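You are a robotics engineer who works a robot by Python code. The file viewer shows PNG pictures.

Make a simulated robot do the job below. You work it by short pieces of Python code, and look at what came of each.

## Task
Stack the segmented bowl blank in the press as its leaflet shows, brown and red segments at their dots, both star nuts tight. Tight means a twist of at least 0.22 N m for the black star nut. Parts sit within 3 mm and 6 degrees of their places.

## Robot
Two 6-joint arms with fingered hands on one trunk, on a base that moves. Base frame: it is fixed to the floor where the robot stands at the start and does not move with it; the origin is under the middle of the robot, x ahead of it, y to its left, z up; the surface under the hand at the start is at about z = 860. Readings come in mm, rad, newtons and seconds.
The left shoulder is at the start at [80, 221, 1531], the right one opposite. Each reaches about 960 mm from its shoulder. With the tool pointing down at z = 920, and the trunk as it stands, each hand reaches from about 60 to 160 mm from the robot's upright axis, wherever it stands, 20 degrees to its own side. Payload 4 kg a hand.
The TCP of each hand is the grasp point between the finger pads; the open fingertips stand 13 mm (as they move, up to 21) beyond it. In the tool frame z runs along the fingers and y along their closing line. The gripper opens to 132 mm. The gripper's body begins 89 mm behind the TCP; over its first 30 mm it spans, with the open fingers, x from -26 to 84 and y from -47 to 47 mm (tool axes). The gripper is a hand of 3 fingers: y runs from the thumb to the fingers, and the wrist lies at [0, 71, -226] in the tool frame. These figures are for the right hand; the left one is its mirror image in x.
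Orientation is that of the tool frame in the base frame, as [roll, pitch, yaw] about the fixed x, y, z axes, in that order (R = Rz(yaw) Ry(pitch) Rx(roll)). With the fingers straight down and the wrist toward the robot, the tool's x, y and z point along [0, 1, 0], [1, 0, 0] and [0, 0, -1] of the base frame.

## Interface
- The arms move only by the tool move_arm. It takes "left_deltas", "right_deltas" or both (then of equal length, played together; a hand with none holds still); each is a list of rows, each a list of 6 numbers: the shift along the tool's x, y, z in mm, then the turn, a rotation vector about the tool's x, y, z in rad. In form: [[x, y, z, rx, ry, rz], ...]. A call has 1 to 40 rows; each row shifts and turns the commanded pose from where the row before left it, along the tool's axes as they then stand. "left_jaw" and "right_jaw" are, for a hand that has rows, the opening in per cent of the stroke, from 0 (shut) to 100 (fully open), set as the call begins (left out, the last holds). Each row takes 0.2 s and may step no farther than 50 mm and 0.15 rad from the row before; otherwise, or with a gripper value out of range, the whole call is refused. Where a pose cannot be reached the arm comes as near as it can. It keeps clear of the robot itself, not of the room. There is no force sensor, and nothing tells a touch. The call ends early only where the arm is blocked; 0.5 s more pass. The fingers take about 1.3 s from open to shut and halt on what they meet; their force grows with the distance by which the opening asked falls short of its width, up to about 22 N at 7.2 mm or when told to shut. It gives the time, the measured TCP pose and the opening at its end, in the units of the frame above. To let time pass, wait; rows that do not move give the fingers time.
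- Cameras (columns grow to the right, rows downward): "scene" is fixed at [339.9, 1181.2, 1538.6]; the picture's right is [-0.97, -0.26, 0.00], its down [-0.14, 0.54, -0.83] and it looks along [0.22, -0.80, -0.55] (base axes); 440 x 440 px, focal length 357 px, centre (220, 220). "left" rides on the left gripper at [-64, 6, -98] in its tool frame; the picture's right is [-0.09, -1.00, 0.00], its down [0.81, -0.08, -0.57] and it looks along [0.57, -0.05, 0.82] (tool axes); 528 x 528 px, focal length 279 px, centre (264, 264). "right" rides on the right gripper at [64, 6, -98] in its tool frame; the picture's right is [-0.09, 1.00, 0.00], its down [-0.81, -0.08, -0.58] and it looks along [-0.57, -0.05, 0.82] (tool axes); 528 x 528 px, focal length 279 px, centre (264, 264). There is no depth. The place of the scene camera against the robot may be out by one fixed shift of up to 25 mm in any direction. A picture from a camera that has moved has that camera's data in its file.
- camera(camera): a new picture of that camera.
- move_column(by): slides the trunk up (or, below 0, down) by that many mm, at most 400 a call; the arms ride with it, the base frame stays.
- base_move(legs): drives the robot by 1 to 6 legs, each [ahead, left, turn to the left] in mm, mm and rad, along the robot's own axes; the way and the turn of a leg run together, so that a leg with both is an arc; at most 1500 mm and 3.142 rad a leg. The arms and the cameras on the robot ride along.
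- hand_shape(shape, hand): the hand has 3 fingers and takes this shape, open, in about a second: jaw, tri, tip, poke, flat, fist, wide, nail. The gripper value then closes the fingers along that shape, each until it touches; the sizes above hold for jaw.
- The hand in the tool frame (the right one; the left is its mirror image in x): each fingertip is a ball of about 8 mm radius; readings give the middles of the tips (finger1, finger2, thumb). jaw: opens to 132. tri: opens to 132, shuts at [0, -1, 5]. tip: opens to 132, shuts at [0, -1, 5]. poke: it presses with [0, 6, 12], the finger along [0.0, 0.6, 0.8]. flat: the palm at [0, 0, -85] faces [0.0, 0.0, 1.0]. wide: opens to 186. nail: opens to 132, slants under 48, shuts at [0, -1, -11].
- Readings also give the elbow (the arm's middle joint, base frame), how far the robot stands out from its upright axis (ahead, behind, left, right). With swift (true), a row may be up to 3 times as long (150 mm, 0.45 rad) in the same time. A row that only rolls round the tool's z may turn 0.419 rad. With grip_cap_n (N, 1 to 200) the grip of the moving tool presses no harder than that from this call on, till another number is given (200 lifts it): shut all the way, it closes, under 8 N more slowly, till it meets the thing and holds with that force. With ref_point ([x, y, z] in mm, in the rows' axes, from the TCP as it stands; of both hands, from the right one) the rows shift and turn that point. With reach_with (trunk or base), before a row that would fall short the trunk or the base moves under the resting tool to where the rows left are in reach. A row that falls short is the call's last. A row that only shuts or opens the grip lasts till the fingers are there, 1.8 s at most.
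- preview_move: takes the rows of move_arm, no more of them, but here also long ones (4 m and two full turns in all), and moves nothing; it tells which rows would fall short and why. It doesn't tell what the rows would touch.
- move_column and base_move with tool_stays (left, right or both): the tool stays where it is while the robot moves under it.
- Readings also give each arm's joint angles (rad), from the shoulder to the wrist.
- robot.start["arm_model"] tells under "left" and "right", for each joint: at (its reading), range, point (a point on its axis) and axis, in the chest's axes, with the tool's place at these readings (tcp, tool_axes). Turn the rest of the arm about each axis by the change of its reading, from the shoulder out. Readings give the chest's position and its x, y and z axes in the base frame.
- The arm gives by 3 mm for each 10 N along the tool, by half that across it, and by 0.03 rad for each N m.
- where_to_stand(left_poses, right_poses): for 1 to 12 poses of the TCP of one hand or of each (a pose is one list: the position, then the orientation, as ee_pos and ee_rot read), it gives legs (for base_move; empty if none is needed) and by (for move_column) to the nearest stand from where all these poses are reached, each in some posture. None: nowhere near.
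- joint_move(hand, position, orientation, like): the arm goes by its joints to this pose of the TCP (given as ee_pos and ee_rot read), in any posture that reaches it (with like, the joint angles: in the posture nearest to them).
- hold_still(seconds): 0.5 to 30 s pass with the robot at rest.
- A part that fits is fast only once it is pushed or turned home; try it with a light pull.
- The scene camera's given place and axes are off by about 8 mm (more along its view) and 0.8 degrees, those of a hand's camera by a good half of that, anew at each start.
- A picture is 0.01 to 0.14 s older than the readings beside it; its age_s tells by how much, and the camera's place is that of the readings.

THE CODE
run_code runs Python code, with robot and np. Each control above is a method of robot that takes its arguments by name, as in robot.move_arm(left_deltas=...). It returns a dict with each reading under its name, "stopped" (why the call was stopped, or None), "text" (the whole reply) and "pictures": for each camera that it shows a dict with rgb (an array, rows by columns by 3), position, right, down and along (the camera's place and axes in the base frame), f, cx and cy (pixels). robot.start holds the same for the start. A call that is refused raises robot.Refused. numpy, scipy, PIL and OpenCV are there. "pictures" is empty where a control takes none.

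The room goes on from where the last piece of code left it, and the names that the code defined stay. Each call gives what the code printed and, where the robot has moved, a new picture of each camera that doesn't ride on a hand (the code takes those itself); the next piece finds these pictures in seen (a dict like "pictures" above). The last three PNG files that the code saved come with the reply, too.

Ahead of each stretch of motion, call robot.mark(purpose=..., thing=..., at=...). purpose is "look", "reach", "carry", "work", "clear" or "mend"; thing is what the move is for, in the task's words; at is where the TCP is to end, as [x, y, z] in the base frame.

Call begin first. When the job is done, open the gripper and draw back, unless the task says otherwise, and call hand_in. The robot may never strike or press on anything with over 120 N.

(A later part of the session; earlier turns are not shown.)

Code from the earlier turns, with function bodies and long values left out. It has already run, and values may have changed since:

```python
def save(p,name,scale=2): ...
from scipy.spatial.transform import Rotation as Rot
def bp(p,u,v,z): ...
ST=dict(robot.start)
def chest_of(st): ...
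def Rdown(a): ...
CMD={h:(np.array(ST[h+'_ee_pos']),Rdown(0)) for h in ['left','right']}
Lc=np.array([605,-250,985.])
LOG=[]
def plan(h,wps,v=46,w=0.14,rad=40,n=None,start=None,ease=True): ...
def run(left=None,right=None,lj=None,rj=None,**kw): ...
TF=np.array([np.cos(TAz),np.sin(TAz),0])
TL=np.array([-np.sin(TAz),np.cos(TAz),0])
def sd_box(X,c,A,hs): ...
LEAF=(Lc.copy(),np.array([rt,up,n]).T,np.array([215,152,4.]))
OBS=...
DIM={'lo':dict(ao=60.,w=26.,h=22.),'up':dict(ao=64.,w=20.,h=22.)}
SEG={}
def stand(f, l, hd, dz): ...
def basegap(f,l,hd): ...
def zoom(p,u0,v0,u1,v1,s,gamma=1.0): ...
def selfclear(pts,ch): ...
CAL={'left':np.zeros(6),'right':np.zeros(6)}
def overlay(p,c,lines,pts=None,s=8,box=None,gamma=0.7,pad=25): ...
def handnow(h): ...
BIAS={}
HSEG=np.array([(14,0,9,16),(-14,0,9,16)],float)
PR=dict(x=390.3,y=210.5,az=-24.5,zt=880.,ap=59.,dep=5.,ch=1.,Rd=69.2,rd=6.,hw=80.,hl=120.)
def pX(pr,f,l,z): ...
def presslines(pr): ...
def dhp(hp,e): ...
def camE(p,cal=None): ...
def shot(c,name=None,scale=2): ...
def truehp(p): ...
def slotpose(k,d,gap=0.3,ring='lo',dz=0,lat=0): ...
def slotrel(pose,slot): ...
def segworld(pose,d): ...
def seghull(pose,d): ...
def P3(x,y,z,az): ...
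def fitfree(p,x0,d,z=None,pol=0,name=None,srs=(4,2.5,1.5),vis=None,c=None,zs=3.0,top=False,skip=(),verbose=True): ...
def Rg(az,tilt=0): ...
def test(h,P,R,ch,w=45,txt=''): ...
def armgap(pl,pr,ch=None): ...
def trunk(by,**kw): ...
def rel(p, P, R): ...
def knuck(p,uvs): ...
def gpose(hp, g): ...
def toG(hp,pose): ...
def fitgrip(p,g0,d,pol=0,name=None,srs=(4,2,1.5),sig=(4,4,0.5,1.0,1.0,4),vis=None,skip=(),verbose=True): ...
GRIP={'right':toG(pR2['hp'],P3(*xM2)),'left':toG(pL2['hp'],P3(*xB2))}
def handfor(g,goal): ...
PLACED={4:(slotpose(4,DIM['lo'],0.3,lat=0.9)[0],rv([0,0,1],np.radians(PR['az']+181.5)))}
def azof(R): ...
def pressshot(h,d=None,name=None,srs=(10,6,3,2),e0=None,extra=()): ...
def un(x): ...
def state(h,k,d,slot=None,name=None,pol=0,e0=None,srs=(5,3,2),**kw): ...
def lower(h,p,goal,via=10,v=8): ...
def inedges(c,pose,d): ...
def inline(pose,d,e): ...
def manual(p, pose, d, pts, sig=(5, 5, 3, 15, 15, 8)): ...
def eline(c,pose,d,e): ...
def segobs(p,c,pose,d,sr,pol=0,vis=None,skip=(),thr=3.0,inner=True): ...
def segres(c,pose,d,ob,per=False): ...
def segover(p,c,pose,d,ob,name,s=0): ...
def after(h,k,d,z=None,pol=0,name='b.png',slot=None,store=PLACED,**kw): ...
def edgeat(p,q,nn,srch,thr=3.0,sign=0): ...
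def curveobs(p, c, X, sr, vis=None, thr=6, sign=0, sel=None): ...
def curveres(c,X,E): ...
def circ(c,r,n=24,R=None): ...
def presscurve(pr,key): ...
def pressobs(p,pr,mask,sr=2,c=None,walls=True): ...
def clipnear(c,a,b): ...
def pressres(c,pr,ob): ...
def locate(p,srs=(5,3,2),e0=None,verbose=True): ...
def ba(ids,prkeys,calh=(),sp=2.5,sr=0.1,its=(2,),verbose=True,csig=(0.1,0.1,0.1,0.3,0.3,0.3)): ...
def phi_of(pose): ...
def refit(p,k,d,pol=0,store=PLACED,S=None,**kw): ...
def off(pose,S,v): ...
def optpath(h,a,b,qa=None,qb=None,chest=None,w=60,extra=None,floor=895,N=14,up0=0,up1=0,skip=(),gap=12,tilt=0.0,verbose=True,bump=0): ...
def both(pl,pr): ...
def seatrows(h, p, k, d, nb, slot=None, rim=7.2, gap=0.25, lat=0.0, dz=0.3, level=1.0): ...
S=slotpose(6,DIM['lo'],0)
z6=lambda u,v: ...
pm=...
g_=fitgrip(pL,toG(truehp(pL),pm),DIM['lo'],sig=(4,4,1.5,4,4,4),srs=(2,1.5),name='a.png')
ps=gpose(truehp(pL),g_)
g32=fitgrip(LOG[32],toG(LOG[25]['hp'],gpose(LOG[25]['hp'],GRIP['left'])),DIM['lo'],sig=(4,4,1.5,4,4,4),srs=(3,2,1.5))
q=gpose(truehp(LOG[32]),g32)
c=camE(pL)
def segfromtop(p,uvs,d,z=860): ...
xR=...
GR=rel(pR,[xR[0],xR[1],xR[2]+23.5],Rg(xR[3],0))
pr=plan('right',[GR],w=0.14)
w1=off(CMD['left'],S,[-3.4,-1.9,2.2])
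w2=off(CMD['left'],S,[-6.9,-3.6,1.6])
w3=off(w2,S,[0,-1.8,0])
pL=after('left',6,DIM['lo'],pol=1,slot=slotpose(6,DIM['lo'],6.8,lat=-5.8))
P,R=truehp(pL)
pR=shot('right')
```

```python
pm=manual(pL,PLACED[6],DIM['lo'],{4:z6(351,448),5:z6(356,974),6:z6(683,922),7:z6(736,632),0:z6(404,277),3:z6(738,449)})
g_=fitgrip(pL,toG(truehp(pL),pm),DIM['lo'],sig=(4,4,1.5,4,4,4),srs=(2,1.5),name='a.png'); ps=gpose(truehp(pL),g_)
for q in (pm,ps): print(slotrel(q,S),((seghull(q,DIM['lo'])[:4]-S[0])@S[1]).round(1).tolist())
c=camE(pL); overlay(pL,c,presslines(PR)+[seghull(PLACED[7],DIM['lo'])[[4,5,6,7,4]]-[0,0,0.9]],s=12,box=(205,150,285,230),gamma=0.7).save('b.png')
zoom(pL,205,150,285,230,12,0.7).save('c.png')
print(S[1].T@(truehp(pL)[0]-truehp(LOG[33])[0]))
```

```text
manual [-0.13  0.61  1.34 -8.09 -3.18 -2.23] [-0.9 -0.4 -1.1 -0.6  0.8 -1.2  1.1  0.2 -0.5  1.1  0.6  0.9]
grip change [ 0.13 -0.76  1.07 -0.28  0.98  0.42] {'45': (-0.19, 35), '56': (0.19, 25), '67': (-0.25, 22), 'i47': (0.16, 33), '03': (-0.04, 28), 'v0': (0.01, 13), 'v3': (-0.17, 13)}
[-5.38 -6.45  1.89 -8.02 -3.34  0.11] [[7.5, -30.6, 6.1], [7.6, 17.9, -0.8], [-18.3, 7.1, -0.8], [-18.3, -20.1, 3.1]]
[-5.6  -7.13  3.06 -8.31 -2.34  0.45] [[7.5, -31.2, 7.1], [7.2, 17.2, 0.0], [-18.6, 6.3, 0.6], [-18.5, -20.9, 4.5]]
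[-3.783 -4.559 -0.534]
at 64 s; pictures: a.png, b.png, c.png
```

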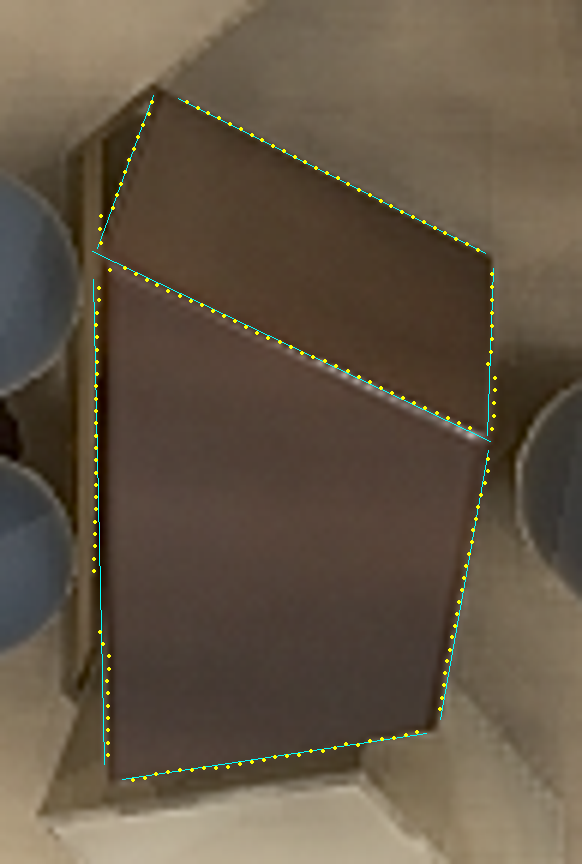

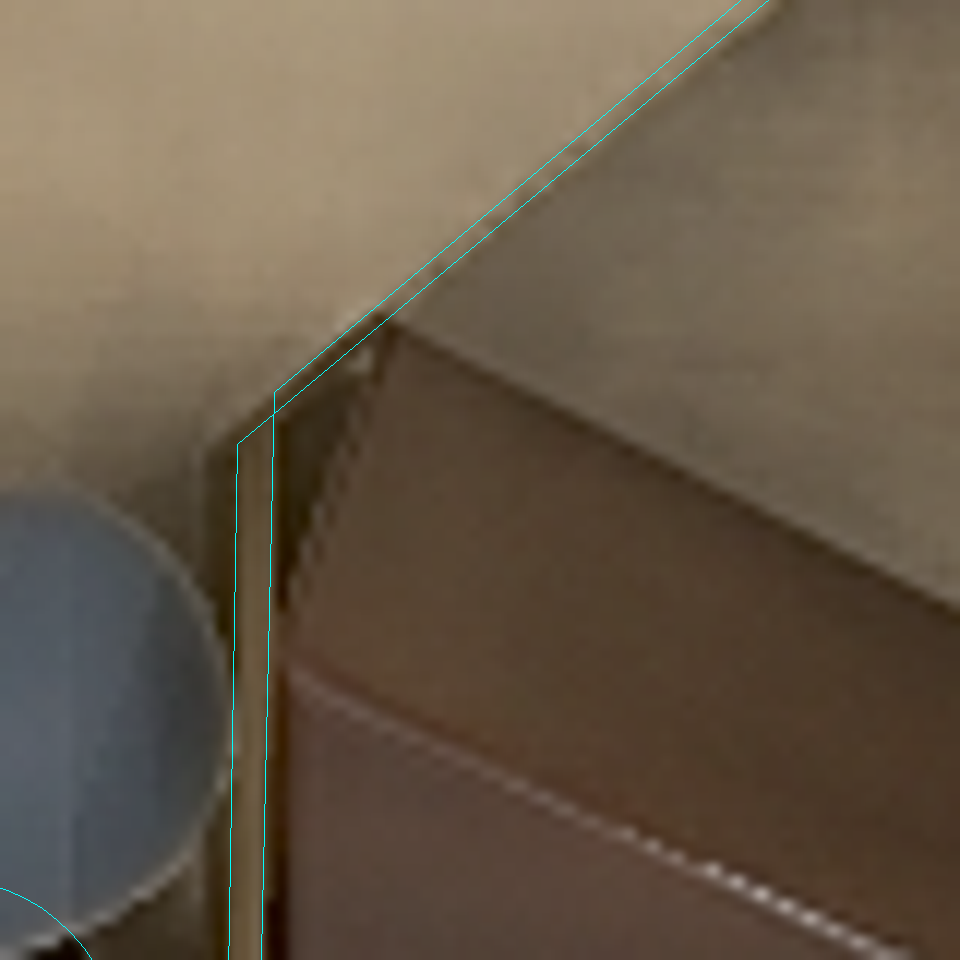

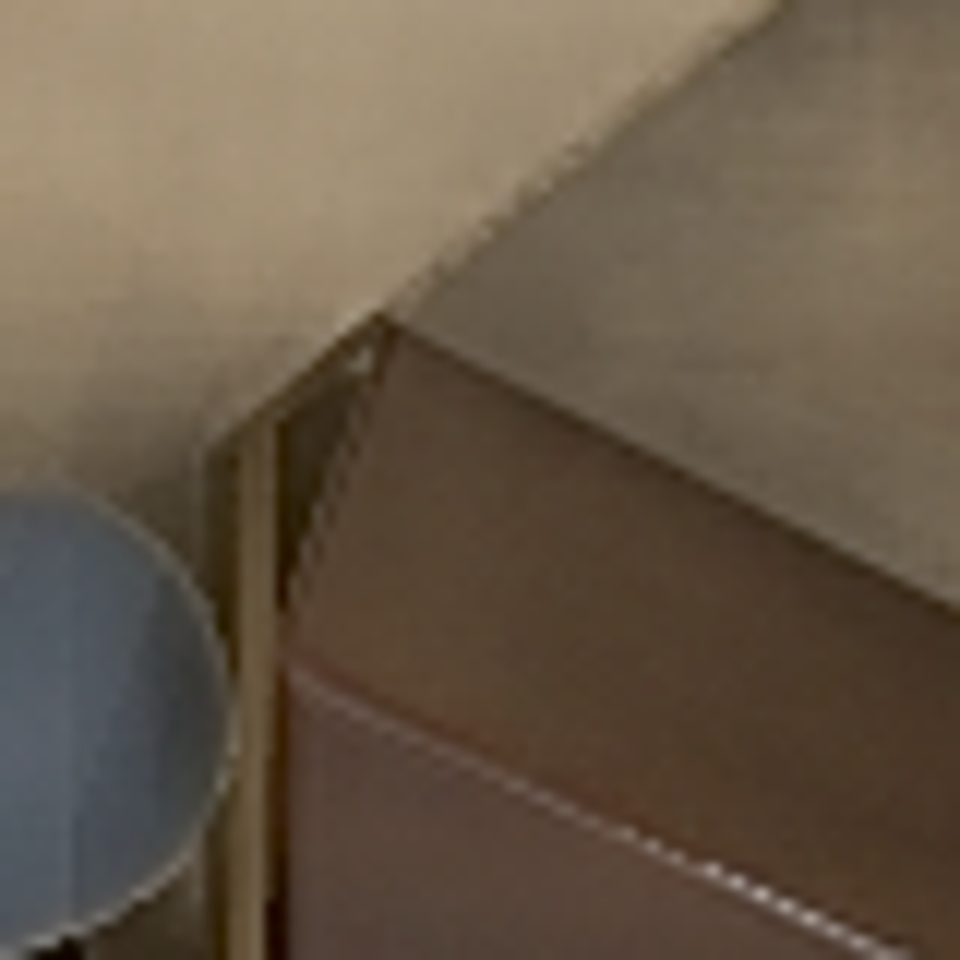

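```python
import inspect
print(ST['text'])
print(CMD)
print(GRIP)
print(PR, DIM, CAL)
print(BIAS)
print(OBS)
p=shot('left','a.png')
```

```text
t: 63.9
left_ee_pos: [367.4, 170.4, 895.2]
left_ee_rot: [3.018, 0.001, -0.427]
left_gripper_width: 34.2
left_shape: jaw
left_fingertips: [[-11.9, 23.8, 4.3], [12.6, 23.6, 5.0], [0.4, -25.8, 3.6]]
left_joint angles: [-0.318, -0.265, 0.0, 1.887, -0.571, -1.553, -1.688]
left_elbow: [19.1, 237.7, 1149.4]
right_ee_pos: [462.7, -566.8, 884.3]
right_ee_rot: [3.141, -0.004, 0.109]
right_gripper_width: 22.7
right_shape: jaw
right_fingertips: [[11.9, 20.6, 5.1], [-12.1, 20.6, 5.0], [0.0, -18.4, 3.8]]
right_joint angles: [0.822, 0.618, 0.0, 0.688, 0.415, -1.869, 0.644]
right_elbow: [245.8, -399.9, 1237.6]
left joints allow a turn about the tool's z of: [1.047, -0.698]
right joints allow a turn about the tool's z of: [2.269, -3.665]
trunk travel left (down, up): [-774.0, 66.0]
robot x, y, heading: [-0.7, -5.2, -0.001]
stands out: [551.0, 290.0, 310.0, 706.0]
chest position: [2.6, -2.8, 1521.2]
chest axes: [[1.0, 0.0, -0.0017], [0.0, 1.0, 0.0012], [0.0017, -0.0012, 1.0]]
{'left': (array([368.265, 169.526, 892.51 ]), array([[ 0.911, -0.409, -0.049],
       [-0.412, -0.905, -0.11 ],
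       [ 0.001,  0.121, -0.993]])), 'right': (array([ 463.304, -570.398,  882.034]), array([[ 0.994,  0.11 ,  0.002],
       [ 0.11 , -0.994, -0.001],
       [ 0.001,  0.001, -1.   ]]))}
{'right': (array([ 0.167, -0.188, 22.739]), array([[ 0.036,  0.999,  0.001],
       [ 0.999, -0.036,  0.005],
       [ 0.005,  0.001, -1.   ]])), 'left': (array([-1.456, -2.979, 19.122]), array([[-0.009,  1.   ,  0.003],
       [ 0.993,  0.009,  0.122],
       [ 0.122,  0.004, -0.993]]))}
{'x': np.float64(391.9766583274913), 'y': np.float64(204.60204861876193), 'az': np.float64(-24.759139124909677), 'zt': np.float64(882.2265074000074), 'ap': 60.0, 'dep': np.float64(7.170031966281908), 'ch': np.float64(1.2350950938566985), 'Rd': np.float64(70.29613748982489), 'rd': np.float64(5.846509856893619), 'hw': np.float64(83.80715341814928), 'hl': np.float64(123.45421734755934), 'sx': np.float64(64.04754485054632), 'sy': np.float64(103.71919193910387), 'sz': 0.4, 'sr': np.float64(3.8111989742884926)} {'lo': {'ao': 59.1, 'w': 25.9, 'h': 24.5, 'r': 1.3}, 'up': {'ao': 64.0, 'w': 20.0, 'h': 24.8, 'r': 1.3}} {'left': array([-0.977, -2.399, -5.585,  0.177,  0.133,  0.196]), 'right': array([-0.816, -4.985,  2.484,  0.306, -0.014,  0.043])}
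{'left': (array([ 2. , -1. , -2.5]), array([[1., 0., 0.],
       [0., 1., 0.],
       [0., 0., 1.]])), 'right': (array([ 0. , -3. , -2.5]), array([[1., 0., 0.],
       [0., 1., 0.],
       [0., 0., 1.]]))}
{'leaf': <function <lambda> at 0x7fb56914c9a0>, 'leafback': <function <lambda> at 0x7fb56914cfe0>, 'wall': <function <lambda> at 0x7fb56914f880>, 'wall2': <function <lambda> at 0x7fb569195120>, 'rod1': <function <lambda> at 0x7fb568e8b920>, 'rod2': <function <lambda> at 0x7fb568e8b7e0>, 'bowl': <function <lambda> at 0x7fb56914c540>, 'knob': <function <lambda> at 0x7fb56914c5e0>, 'glue': <function <lambda> at 0x7fb569195da0>, 'chuck': <function <lambda> at 0x7fb56914c720>, 'sample': <function <lambda> at 0x7fb56914c7c0>, 'press': <function <lambda> at 0x7fb568e8bba0>, 'ring': <function <lambda> at 0x7fb568f32ac0>, 'link': <function <lambda> at 0x7fb56914ea20>}
at 64 s; pictures: a.png
```

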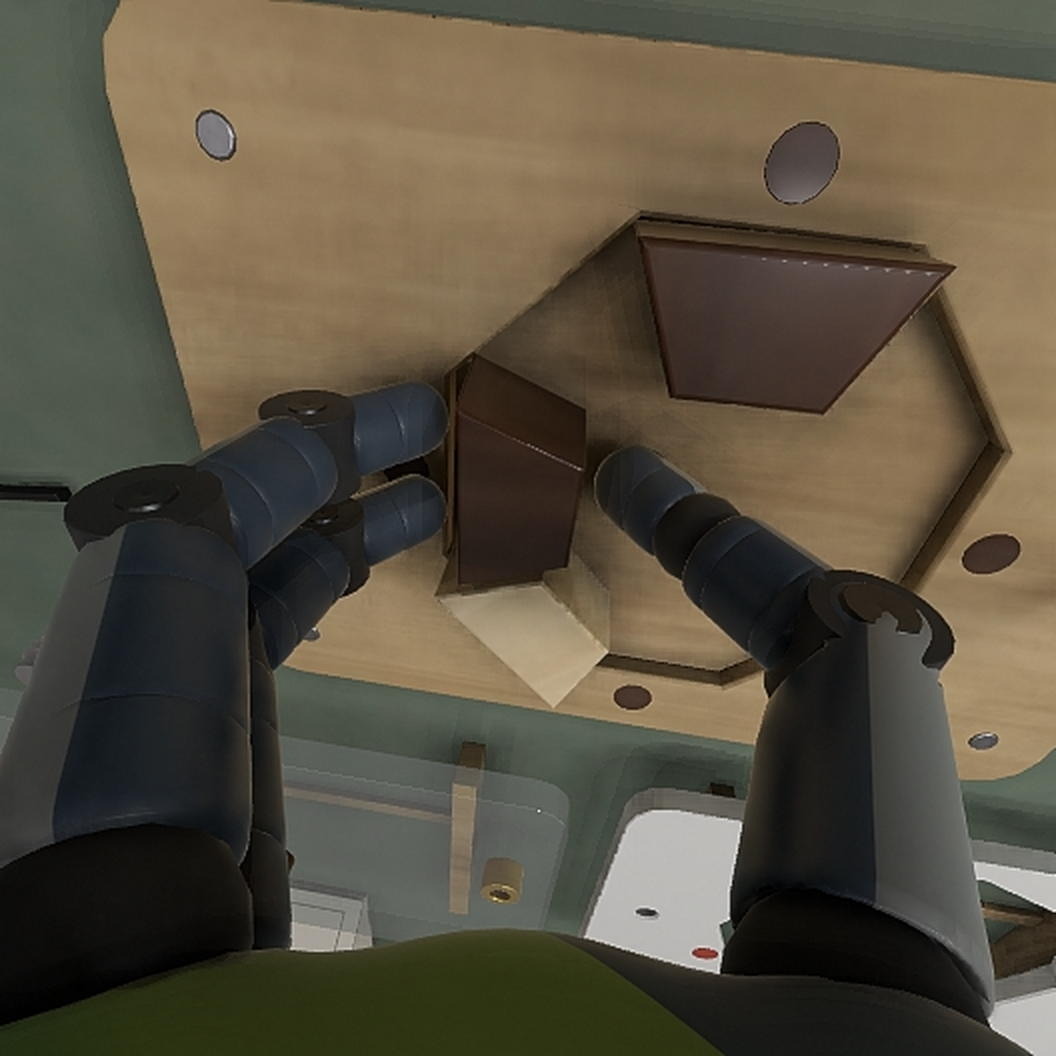

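```python
d=DIM['lo']; S=slotpose(6,d,0)
last=[q for q in LOG if q['cam']=='left' and 'ob' in q][-1]
PLACED[6]=ps if isinstance(ps,tuple) else pm
print(type(ps),type(pm),slotrel(PLACED[6],S))
p=pressshot('left',None,None,srs=(5,3,2),e0=last['e'])
hp=truehp(p); print('TCP in slot',(S[1].T@(hp[0]-S[0])).round(1))
for t in ST['left_fingertips']: print((S[1].T@(hp[0]+hp[1]@np.array(t)-S[0])).round(1))
print('seg',(S[1].T@(segworld(PLACED[6],d)-S[0]).T).T.round(1))
print('M1',(S[1].T@(segworld(PLACED[7],d)-S[0]).T).T.round(1))
segover(p,camE(p),PLACED[6],d,[], 'a.png')
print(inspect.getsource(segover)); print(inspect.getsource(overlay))
```

```text
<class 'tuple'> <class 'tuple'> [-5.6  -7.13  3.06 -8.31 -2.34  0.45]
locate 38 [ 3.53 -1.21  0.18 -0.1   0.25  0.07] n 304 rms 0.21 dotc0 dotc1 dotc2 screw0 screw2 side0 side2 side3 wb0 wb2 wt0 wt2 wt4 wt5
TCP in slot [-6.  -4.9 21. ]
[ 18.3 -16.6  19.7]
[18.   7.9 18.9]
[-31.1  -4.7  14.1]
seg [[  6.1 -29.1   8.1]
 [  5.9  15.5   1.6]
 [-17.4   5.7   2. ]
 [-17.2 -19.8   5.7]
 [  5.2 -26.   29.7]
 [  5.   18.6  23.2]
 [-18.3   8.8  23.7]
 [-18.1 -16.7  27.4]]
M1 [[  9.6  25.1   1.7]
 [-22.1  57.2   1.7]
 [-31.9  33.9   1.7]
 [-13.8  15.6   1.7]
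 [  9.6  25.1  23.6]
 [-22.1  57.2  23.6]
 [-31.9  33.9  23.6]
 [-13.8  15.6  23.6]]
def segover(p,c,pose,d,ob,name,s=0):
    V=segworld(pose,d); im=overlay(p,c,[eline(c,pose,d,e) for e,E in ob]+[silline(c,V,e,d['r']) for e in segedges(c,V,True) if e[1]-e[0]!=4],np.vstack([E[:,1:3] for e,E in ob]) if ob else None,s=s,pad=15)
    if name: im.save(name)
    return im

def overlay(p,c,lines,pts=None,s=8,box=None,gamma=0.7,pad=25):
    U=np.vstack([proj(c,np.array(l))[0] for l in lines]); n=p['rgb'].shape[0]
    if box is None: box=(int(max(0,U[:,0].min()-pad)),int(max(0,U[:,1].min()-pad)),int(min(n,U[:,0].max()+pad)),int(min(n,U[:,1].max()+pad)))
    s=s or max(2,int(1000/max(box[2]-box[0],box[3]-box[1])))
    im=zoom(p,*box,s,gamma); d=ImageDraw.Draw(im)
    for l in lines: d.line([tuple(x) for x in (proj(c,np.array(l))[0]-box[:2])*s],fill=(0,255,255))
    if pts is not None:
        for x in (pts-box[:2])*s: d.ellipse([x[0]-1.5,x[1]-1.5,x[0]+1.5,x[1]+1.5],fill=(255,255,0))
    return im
at 64 s; pictures: a.png
```

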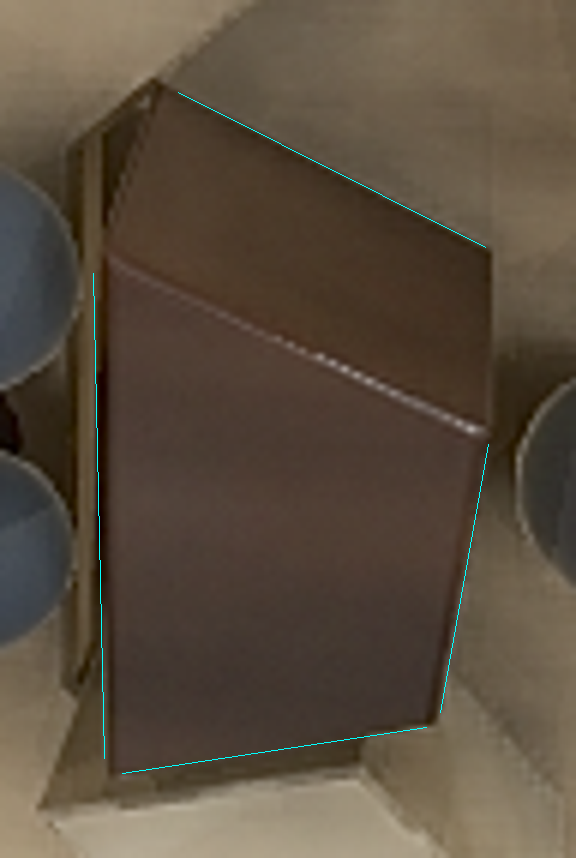

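```python
g=off(CMD['left'],S,(-3.5,-1.5,0))
robot.mark(purpose='mend',thing='brown segment',at=[float(x) for x in g[0]])
run(left=[g])
run(left=[g],lj=0,grip_cap_n=5)
PLACED.pop(6)
GRIP['left']=toG(dhp(handnow('left'),p['e']),off(slotpose(6,d,0),S,(-9.5,-7,0)))
p=state('left',6,d,name='b.png',sig=(4,4,2,4,4,4))
save(p,'a.png')
```

```text
left t 64.5 pos [366.2 174.1 895.8] err [-2.2  0.8  3.3] rot err deg [-0.25  0.21 -0.1 ] w 32.3 stopped None
left t 65.5 pos [366.1 174.2 895.8] err [-2.3  0.9  3.3] rot err deg [-0.02  0.17 -0.16] w 22.5 stopped None
locate 39 [ 3.2  -1.05  0.19 -0.16  0.2   0.06] n 314 rms 0.23 dotc0 dotc1 dotc2 screw0 screw2 side0 side1 side2 side3 wb0 wb2 wt0 wt2 wt4 wt5
grip change [-0.36  1.24  0.48 -1.78  0.78  0.02] {'45': (-0.12, 42), '56': (0.21, 24), '67': (-0.21, 24), 'i47': (0.14, 32), '03': (-0.03, 27), 'v0': (0.88, 10), 'v3': (-0.1, 9)}
  in slot 6 out,lat,z,tilts,yaw [-10.08  -6.63   0.51  -1.7    0.74   0.01] chest [0.0018, -0.0012, 1.0]
at 66 s; pictures: scene, b.png, a.png
```

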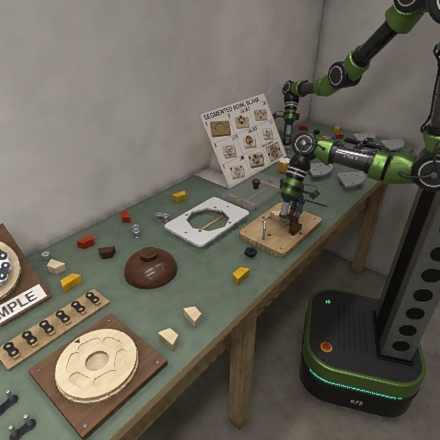

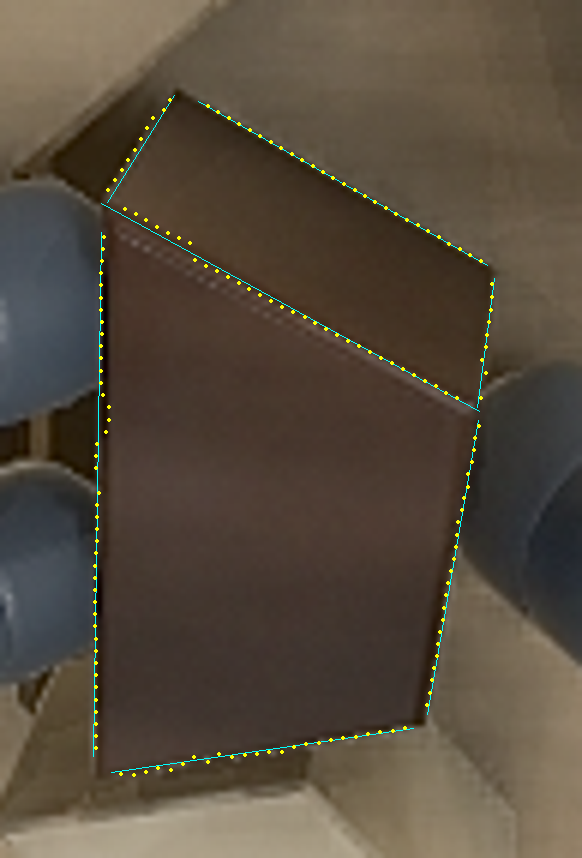

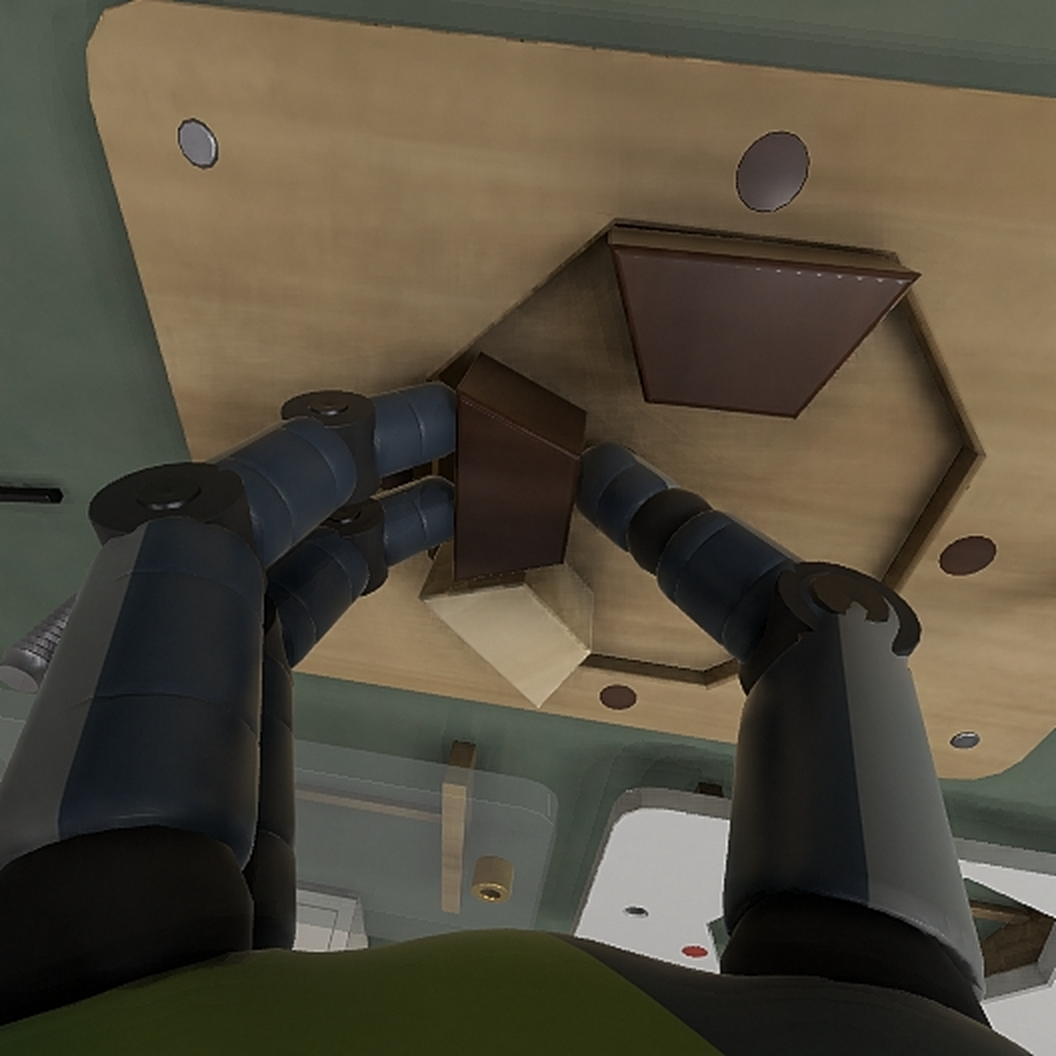

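```python
cur=gpose(truehp(p),GRIP['left']); r0=slotrel(cur,S)
dv=np.array([-0.35,-0.1,0.5])-r0[:3]
g1=off(CMD['left'],S,(dv[0]*0.45,dv[1]*0.35,0.6)); g2=off(CMD['left'],S,(dv[0]*0.9,dv[1]*0.85,0.5)); g3=off(CMD['left'],S,(dv[0],dv[1],0))
robot.mark(purpose='carry',thing='brown segment',at=[float(x) for x in g3[0]])
run(left=[g1,g2,g3],lj=0,grip_cap_n=10)
p=state('left',6,d,name='b.png',sig=(4,4,1,2,2,4))
save(p,'a.png')
```

```text
left t 66.5 pos [369.7 162.7 896.3] err [-0.5  0.9  3.8] rot err deg [-0.02  0.17 -0.16] w 21.3 stopped None
locate 40 [ 2.82 -2.23  0.77 -0.03  0.19  0.14] n 269 rms 0.19 dotc0 dotc1 dotc2 screw0 screw2 side0 side2 side3 wb0 wb1 wb2 wt0 wt1 wt2 wt4 wt5
grip change [-0.37 -0.52  1.63  1.07  0.14  0.29] {'45': (-0.06, 44), '56': (0.31, 25), '67': (-0.63, 22), 'i47': (0.13, 33), '03': (-0.08, 27), 'v0': (0.93, 10), 'v3': (0.77, 9)}
  in slot 6 out,lat,z,tilts,yaw [-1.04 -0.1   1.83 -0.59  0.97  0.31] chest [0.0018, -0.0012, 1.0]
at 66 s; pictures: scene, b.png, a.png
```

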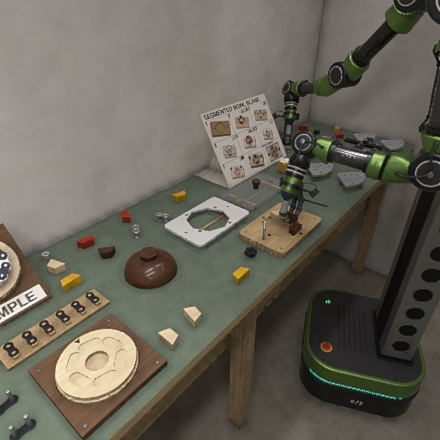

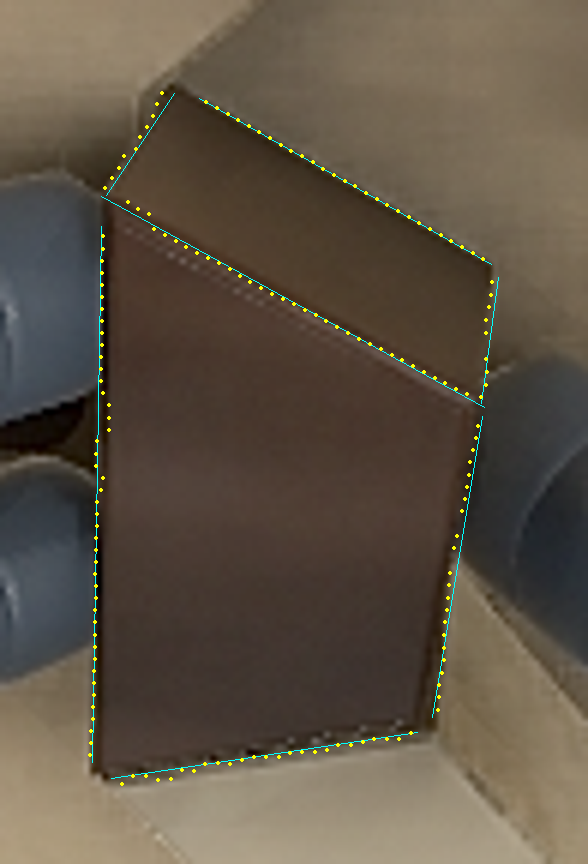

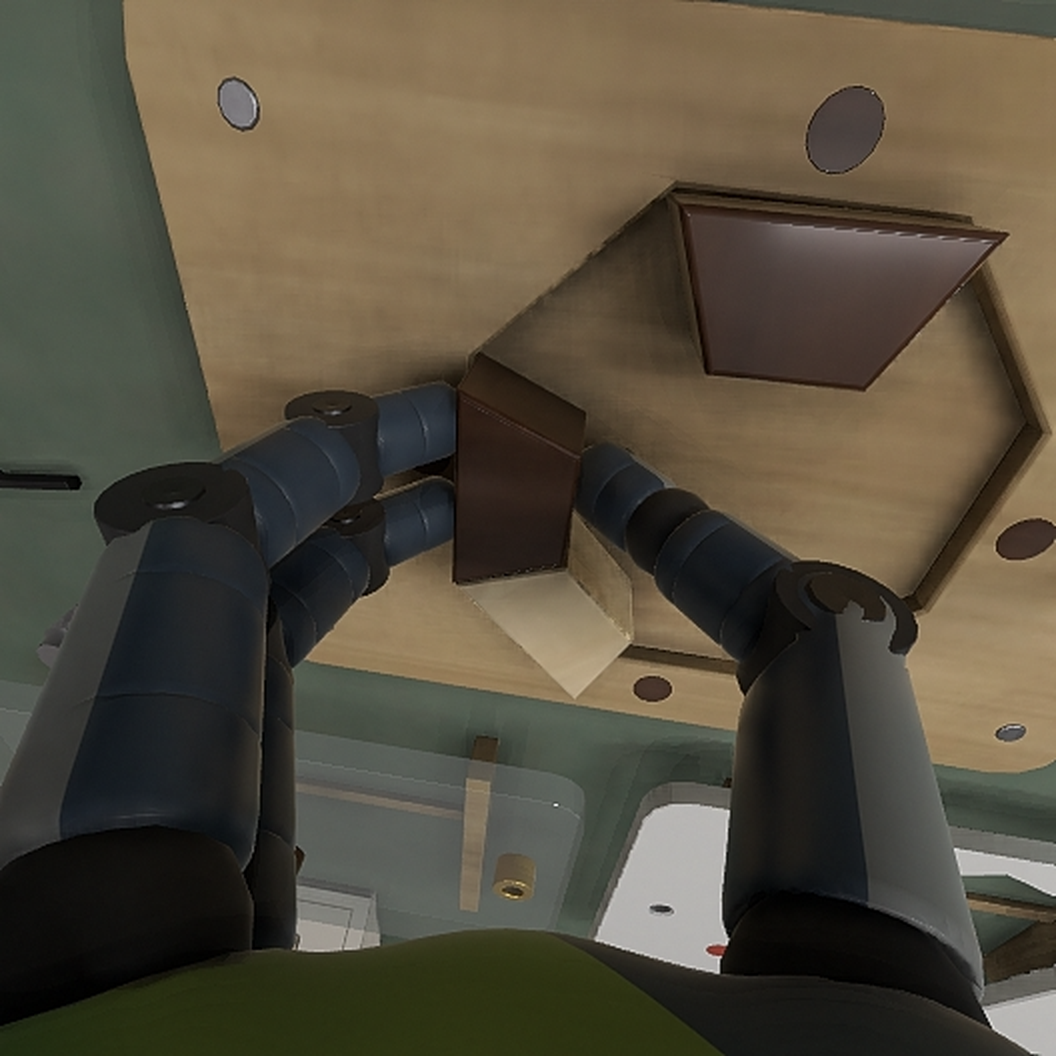

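```python
g=off(CMD['left'],S,(0.7,0.1,-0.7))
run(left=[g])
robot.mark(purpose='clear',thing='brown segment',at=[float(x) for x in g[0]])
run(left=[g],lj=25)
p=after('left',6,d); refit(p,7,d,name='c.png'); refit(p,4,d,name='a.png')
```

```text
left t 66.9 pos [368.4 163.1 896.1] err [-1.6  2.   4.3] rot err deg [-0.02  0.17 -0.16] w 21.3 stopped None
left t 67.9 pos [369.  161.6 895.3] err [-1.   0.5  3.5] rot err deg [-0.02  0.17 -0.16] w 31.7 stopped None
locate 41 [ 3.54 -2.34  1.09 -0.01  0.04 -0.02] n 297 rms 0.19 dotc0 dotc1 dotc2 screw0 screw2 side0 side2 side3 wb0 wb1 wb2 wb3 wt0 wt1 wt2 wt3 wt4 wt5
seg [ 373.13  162.    875.31 -115.37] {'45': (0.0, 44), '56': (1.21, 22), '67': (-0.72, 20), 'i47': (0.11, 32), '03': (-0.32, 27), 'v3': (0.76, 10)}
  placed 6 [-0.47  0.72  0.26  0.    0.   -0.61] chest [0.0018, -0.0012, 1.0]
seg [409.35 161.21 875.04 -70.84] {'45': (0.04, 37), '56': (-0.14, 18), 'i67': (-0.72, 10), 'i47': (0.41, 22), '23': (0.15, 20), 'v2': (-0.11, 13)}
  placed 7 [-0.33  1.29 -0.01  0.    0.   -1.08]
seg [349.27 223.26 875.34 158.07] {'i56': (0.53, 39), '67': (0.61, 36), '47': (0.04, 46), '01': (0.26, 59), 'v0': (-0.89, 8), '12': (-0.62, 31), 'v2': (0.01, 5)}
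  placed 4 [-0.46  0.94  0.29  0.    0.    2.83]
at 68 s; pictures: scene, b.png, c.png, a.png
```

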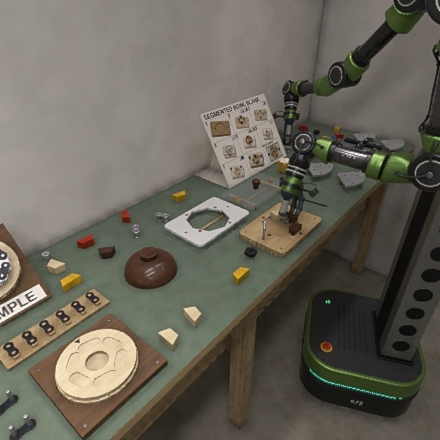

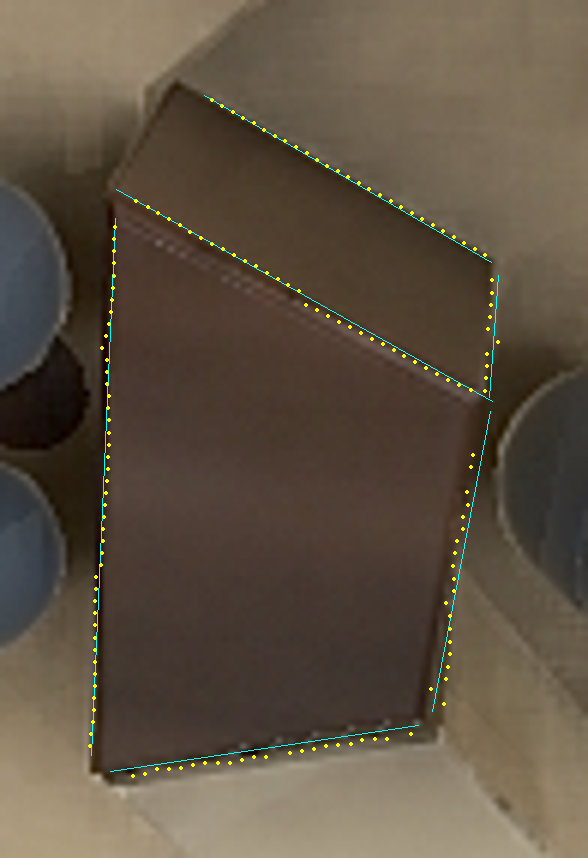

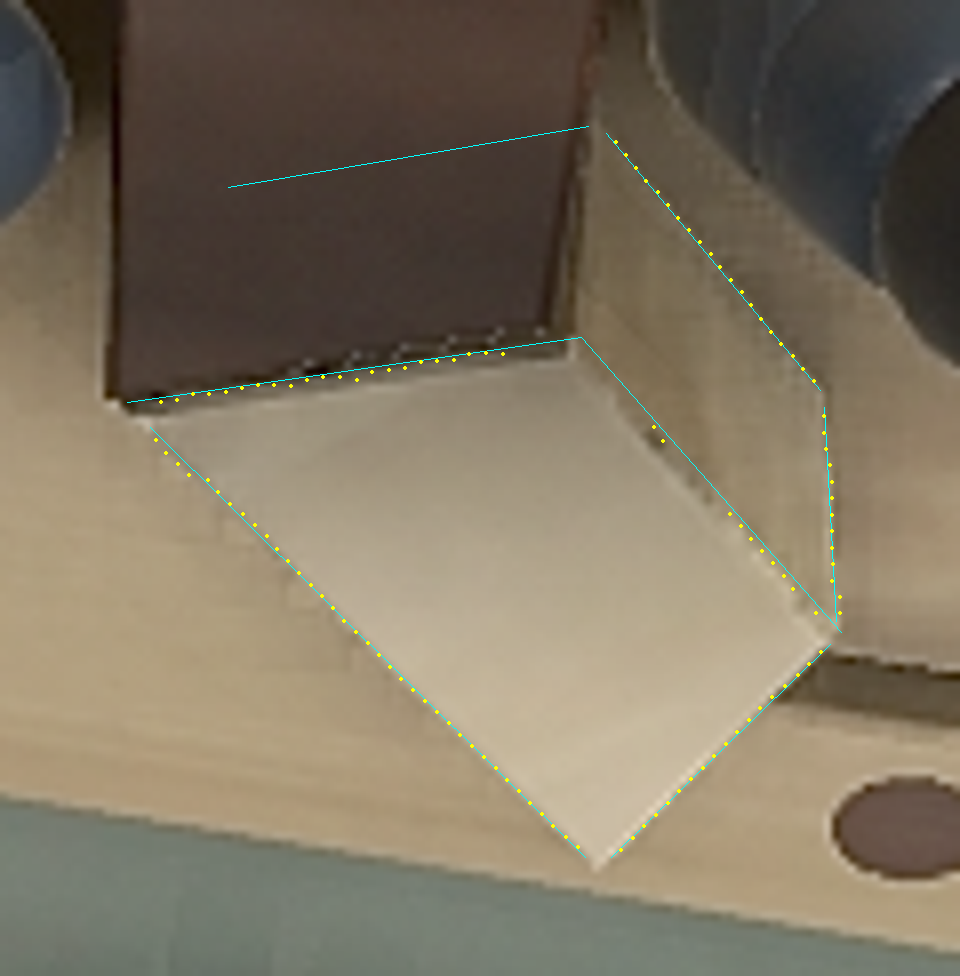

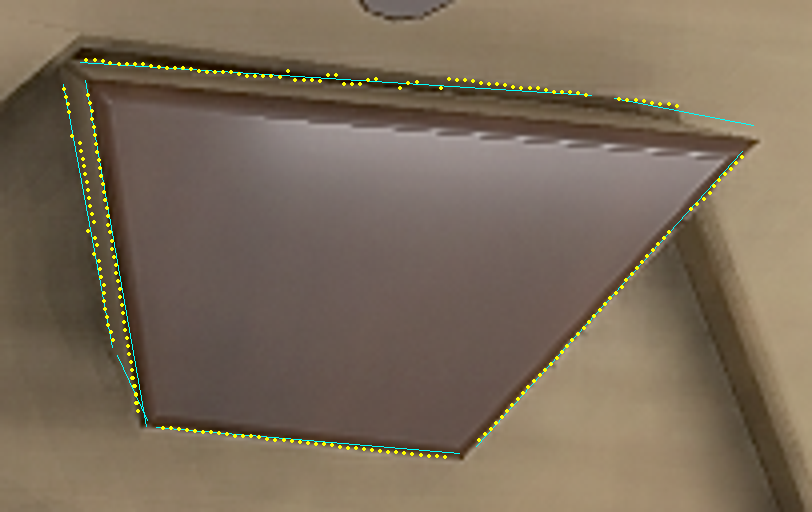

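```python
PLACED[4]=P3(*PLACED[4][0][:2],875.1,PR['az']+180+1.6)
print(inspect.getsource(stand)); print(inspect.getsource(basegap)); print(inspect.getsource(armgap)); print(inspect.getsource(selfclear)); print(HSEG)
S0=slotpose(0,d,0)
ch=chest_of(ST)
for z in (0,30,40):
    hp=handfor(GRIP['right'],off(S0,S0,(-6,4,z))); test('right',*hp,ch,23,str(z))
chB=stand(-90,600,-30,50); print(chB)
print(SEG)
```

```text
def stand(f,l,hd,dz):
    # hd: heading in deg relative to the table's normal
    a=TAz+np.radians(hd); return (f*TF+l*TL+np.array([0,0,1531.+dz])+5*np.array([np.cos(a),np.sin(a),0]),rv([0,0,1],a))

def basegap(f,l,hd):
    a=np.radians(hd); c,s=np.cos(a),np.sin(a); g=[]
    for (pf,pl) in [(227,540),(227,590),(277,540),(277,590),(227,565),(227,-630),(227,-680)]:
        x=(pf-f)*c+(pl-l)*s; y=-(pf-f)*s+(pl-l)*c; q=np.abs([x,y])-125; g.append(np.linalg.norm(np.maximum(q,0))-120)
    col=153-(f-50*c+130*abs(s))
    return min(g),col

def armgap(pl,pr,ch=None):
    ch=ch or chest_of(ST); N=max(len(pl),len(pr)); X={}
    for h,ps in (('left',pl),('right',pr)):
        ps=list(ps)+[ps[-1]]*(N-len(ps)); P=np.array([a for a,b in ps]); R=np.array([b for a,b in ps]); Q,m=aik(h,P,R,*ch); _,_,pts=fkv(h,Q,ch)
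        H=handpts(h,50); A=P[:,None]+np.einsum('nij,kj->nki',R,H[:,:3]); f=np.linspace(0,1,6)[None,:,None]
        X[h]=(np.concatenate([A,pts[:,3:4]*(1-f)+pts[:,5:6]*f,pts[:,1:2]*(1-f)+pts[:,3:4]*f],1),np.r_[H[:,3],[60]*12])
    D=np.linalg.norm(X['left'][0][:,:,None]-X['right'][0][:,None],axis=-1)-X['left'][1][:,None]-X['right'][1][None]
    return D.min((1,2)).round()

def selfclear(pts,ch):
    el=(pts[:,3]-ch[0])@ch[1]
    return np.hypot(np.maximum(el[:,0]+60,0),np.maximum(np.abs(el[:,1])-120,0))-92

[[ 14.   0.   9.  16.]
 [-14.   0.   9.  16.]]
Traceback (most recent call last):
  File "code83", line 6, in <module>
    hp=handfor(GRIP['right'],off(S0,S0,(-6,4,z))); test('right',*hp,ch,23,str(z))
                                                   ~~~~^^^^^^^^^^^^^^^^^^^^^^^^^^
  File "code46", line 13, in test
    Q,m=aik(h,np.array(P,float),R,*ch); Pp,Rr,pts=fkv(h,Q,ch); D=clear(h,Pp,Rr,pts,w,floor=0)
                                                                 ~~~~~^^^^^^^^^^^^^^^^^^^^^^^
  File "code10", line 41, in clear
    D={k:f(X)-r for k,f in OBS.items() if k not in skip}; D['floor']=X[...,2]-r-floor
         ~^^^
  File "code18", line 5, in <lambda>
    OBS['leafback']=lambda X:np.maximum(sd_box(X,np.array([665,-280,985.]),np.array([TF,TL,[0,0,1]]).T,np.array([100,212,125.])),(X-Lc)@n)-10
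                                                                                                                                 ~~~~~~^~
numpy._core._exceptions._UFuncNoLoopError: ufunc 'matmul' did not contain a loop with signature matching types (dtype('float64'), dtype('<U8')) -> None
at 68 s; pictures: none, as the robot has not moved
```

```python
import linecache, types
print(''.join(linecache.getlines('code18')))
used=set()
def gl(co):
    s=set(co.co_names)
    for c in co.co_consts:
        if isinstance(c,types.CodeType): s|=gl(c)
    return s
for _k,_v in list(globals().items())+list(OBS.items()):
    if inspect.isfunction(_v) and _v.__code__.co_filename.startswith('code'):
        used|={x for x in gl(_v.__code__) if x in globals() and not callable(globals()[x]) and not inspect.ismodule(globals()[x])}
print(sorted(used))
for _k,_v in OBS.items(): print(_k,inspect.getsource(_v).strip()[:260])
```

```text
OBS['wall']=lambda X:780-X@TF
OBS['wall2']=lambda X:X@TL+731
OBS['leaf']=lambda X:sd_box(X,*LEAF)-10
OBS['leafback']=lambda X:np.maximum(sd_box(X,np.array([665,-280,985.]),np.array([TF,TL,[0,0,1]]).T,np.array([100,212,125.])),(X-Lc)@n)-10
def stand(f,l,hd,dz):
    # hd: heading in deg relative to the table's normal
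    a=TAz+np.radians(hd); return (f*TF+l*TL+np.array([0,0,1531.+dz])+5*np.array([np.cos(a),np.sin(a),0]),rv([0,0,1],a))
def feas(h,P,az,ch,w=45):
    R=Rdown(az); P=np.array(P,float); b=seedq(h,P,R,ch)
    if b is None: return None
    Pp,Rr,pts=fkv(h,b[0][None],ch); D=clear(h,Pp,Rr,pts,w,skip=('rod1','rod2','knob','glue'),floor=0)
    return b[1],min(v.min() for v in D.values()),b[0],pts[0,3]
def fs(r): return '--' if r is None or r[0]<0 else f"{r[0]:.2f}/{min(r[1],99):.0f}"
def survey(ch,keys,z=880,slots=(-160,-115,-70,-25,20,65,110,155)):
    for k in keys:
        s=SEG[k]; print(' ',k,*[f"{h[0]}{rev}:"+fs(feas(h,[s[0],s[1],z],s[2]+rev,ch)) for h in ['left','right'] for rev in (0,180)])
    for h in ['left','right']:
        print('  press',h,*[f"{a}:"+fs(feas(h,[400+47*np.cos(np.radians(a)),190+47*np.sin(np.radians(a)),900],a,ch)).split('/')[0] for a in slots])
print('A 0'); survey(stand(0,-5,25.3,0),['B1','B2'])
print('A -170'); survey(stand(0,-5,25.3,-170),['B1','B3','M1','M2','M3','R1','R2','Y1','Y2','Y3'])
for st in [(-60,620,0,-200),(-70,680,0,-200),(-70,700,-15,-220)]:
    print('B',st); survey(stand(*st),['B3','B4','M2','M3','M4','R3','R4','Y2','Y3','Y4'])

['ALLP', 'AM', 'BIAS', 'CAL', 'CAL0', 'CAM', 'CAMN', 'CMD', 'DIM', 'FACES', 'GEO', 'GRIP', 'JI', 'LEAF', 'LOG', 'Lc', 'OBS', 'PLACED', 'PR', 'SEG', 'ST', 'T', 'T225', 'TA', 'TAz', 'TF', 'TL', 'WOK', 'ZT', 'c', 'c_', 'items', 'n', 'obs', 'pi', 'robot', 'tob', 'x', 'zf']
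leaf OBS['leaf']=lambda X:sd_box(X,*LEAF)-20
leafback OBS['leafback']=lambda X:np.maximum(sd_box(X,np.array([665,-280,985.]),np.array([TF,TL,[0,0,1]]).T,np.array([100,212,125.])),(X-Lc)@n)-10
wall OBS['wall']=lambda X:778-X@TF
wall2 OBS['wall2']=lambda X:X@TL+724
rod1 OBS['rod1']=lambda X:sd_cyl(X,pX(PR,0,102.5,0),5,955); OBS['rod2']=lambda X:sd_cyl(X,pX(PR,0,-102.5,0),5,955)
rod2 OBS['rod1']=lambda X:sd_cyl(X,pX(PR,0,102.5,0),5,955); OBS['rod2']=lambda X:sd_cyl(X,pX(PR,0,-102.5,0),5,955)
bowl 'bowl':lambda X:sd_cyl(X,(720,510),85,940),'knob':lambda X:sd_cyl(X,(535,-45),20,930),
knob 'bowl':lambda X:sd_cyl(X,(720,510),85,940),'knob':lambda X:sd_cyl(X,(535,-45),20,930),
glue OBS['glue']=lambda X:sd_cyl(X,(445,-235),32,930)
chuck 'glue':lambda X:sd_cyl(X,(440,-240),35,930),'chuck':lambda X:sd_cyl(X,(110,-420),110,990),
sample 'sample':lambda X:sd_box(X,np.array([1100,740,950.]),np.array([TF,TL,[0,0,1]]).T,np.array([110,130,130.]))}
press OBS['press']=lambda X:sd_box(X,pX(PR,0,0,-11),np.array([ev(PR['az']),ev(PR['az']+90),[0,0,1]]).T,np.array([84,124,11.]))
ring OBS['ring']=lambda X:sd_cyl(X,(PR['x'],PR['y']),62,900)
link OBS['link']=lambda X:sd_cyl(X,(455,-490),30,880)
at 68 s; pictures: none, as the robot has not moved
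```

```python
print(LEAF,Lc)
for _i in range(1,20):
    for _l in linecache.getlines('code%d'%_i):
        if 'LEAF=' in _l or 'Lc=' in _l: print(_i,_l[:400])
```

```text
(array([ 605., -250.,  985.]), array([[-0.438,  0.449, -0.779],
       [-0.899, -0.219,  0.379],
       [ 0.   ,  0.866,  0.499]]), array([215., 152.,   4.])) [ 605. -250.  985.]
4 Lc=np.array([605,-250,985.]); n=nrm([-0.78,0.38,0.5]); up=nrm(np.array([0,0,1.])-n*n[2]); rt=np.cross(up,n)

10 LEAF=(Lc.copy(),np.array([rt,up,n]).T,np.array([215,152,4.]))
at 68 s; pictures: none, as the robot has not moved
```

```python
OBS['leafback']=lambda X:np.maximum(sd_box(X,np.array([665,-280,985.]),np.array([TF,TL,[0,0,1]]).T,np.array([100,212,125.])),(X-LEAF[0])@LEAF[1][:,2])-10
ch=chest_of(ST)
for z in (0,30,40):
    hp=handfor(GRIP['right'],off(S0,S0,(-6,4,z))); test('right',*hp,ch,23,str(z))
chB=stand(-90,600,-30,50); print(chB)
print(SEG)
def toA(P,R,chB,chA):
    M=chA[1]@chB[1].T; return chA[0]+M@(np.array(P,float)-chB[0]),M@R
W=toA([554,632,1010],Rdown(52),chB,stand(0,-5,25.3,50)); print(W[0],azof(W[1][None]))
test('left',W[0]-[0,0,0],W[1],ch)
test('left',[554,632,884],Rdown(52),chB); test('left',[554,632,1010],Rdown(52),chB)
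```

```text
0 right margin 0.37 q [-0.74  0.57  0.    0.8   0.64 -1.64  1.17] self 217.0 {'press': 3, 'ring': -14}
30 right margin 0.28 q [-0.74  0.54  0.    0.95  0.65 -1.73  1.24] self 210.0 {'ring': 15}
40 right margin 0.25 q [-0.74  0.53  0.    0.99  0.66 -1.76  1.26] self 209.0 {'ring': 25}
(array([ 177.894,  576.801, 1581.   ]), array([[ 0.569,  0.822,  0.   ],
       [-0.822,  0.569,  0.   ],
       [ 0.   ,  0.   ,  1.   ]]))
{'B2': array([ 317.616, -119.001,   76.811]), 'B3': array([ 727.632,   38.77 , -174.258]), 'B4': array([879.317, 472.581, -63.28 ]), 'M1': array([ 317.904, -883.168, -109.609]), 'M2': array([553.824, 631.896,  52.235]), 'M3': array([584.517, 708.026,  63.213]), 'M4': array([986.11 , 566.414, -98.202]), 'R1': array([ 400.763, -811.623,   84.847]), 'R2': array([ 210.732, -706.325,  -72.214]), 'R3': array([ 918.854,  279.355, -138.829]), 'R4': array([965.457, 440.74 , -33.042]), 'Y1': array([ 218.682, -802.929,    3.282]), 'Y2': array([782.969, 107.35 , -37.91 ]), 'Y3': array([475.964, 463.526, 154.089]), 'Y4': array([909.985, 607.776, 156.527]), 'B1': array([ 462.864, -567.019,  -83.795])}
[ 171.591  336.117 1010.   ] [107.3]
 left margin -0.34 q [ 1.2  -0.48  0.    2.35  0.6  -2.35  1.  ] self -7.0 {}
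 left margin 0.12 q [ 1.21 -0.44  0.    1.78  0.43 -1.89  0.69] self -0.0 {}
 left margin -0.2 q [ 1.2  -0.5   0.    2.18  0.51 -2.2   0.87] self -8.0 {}
at 68 s; pictures: none, as the robot has not moved
```

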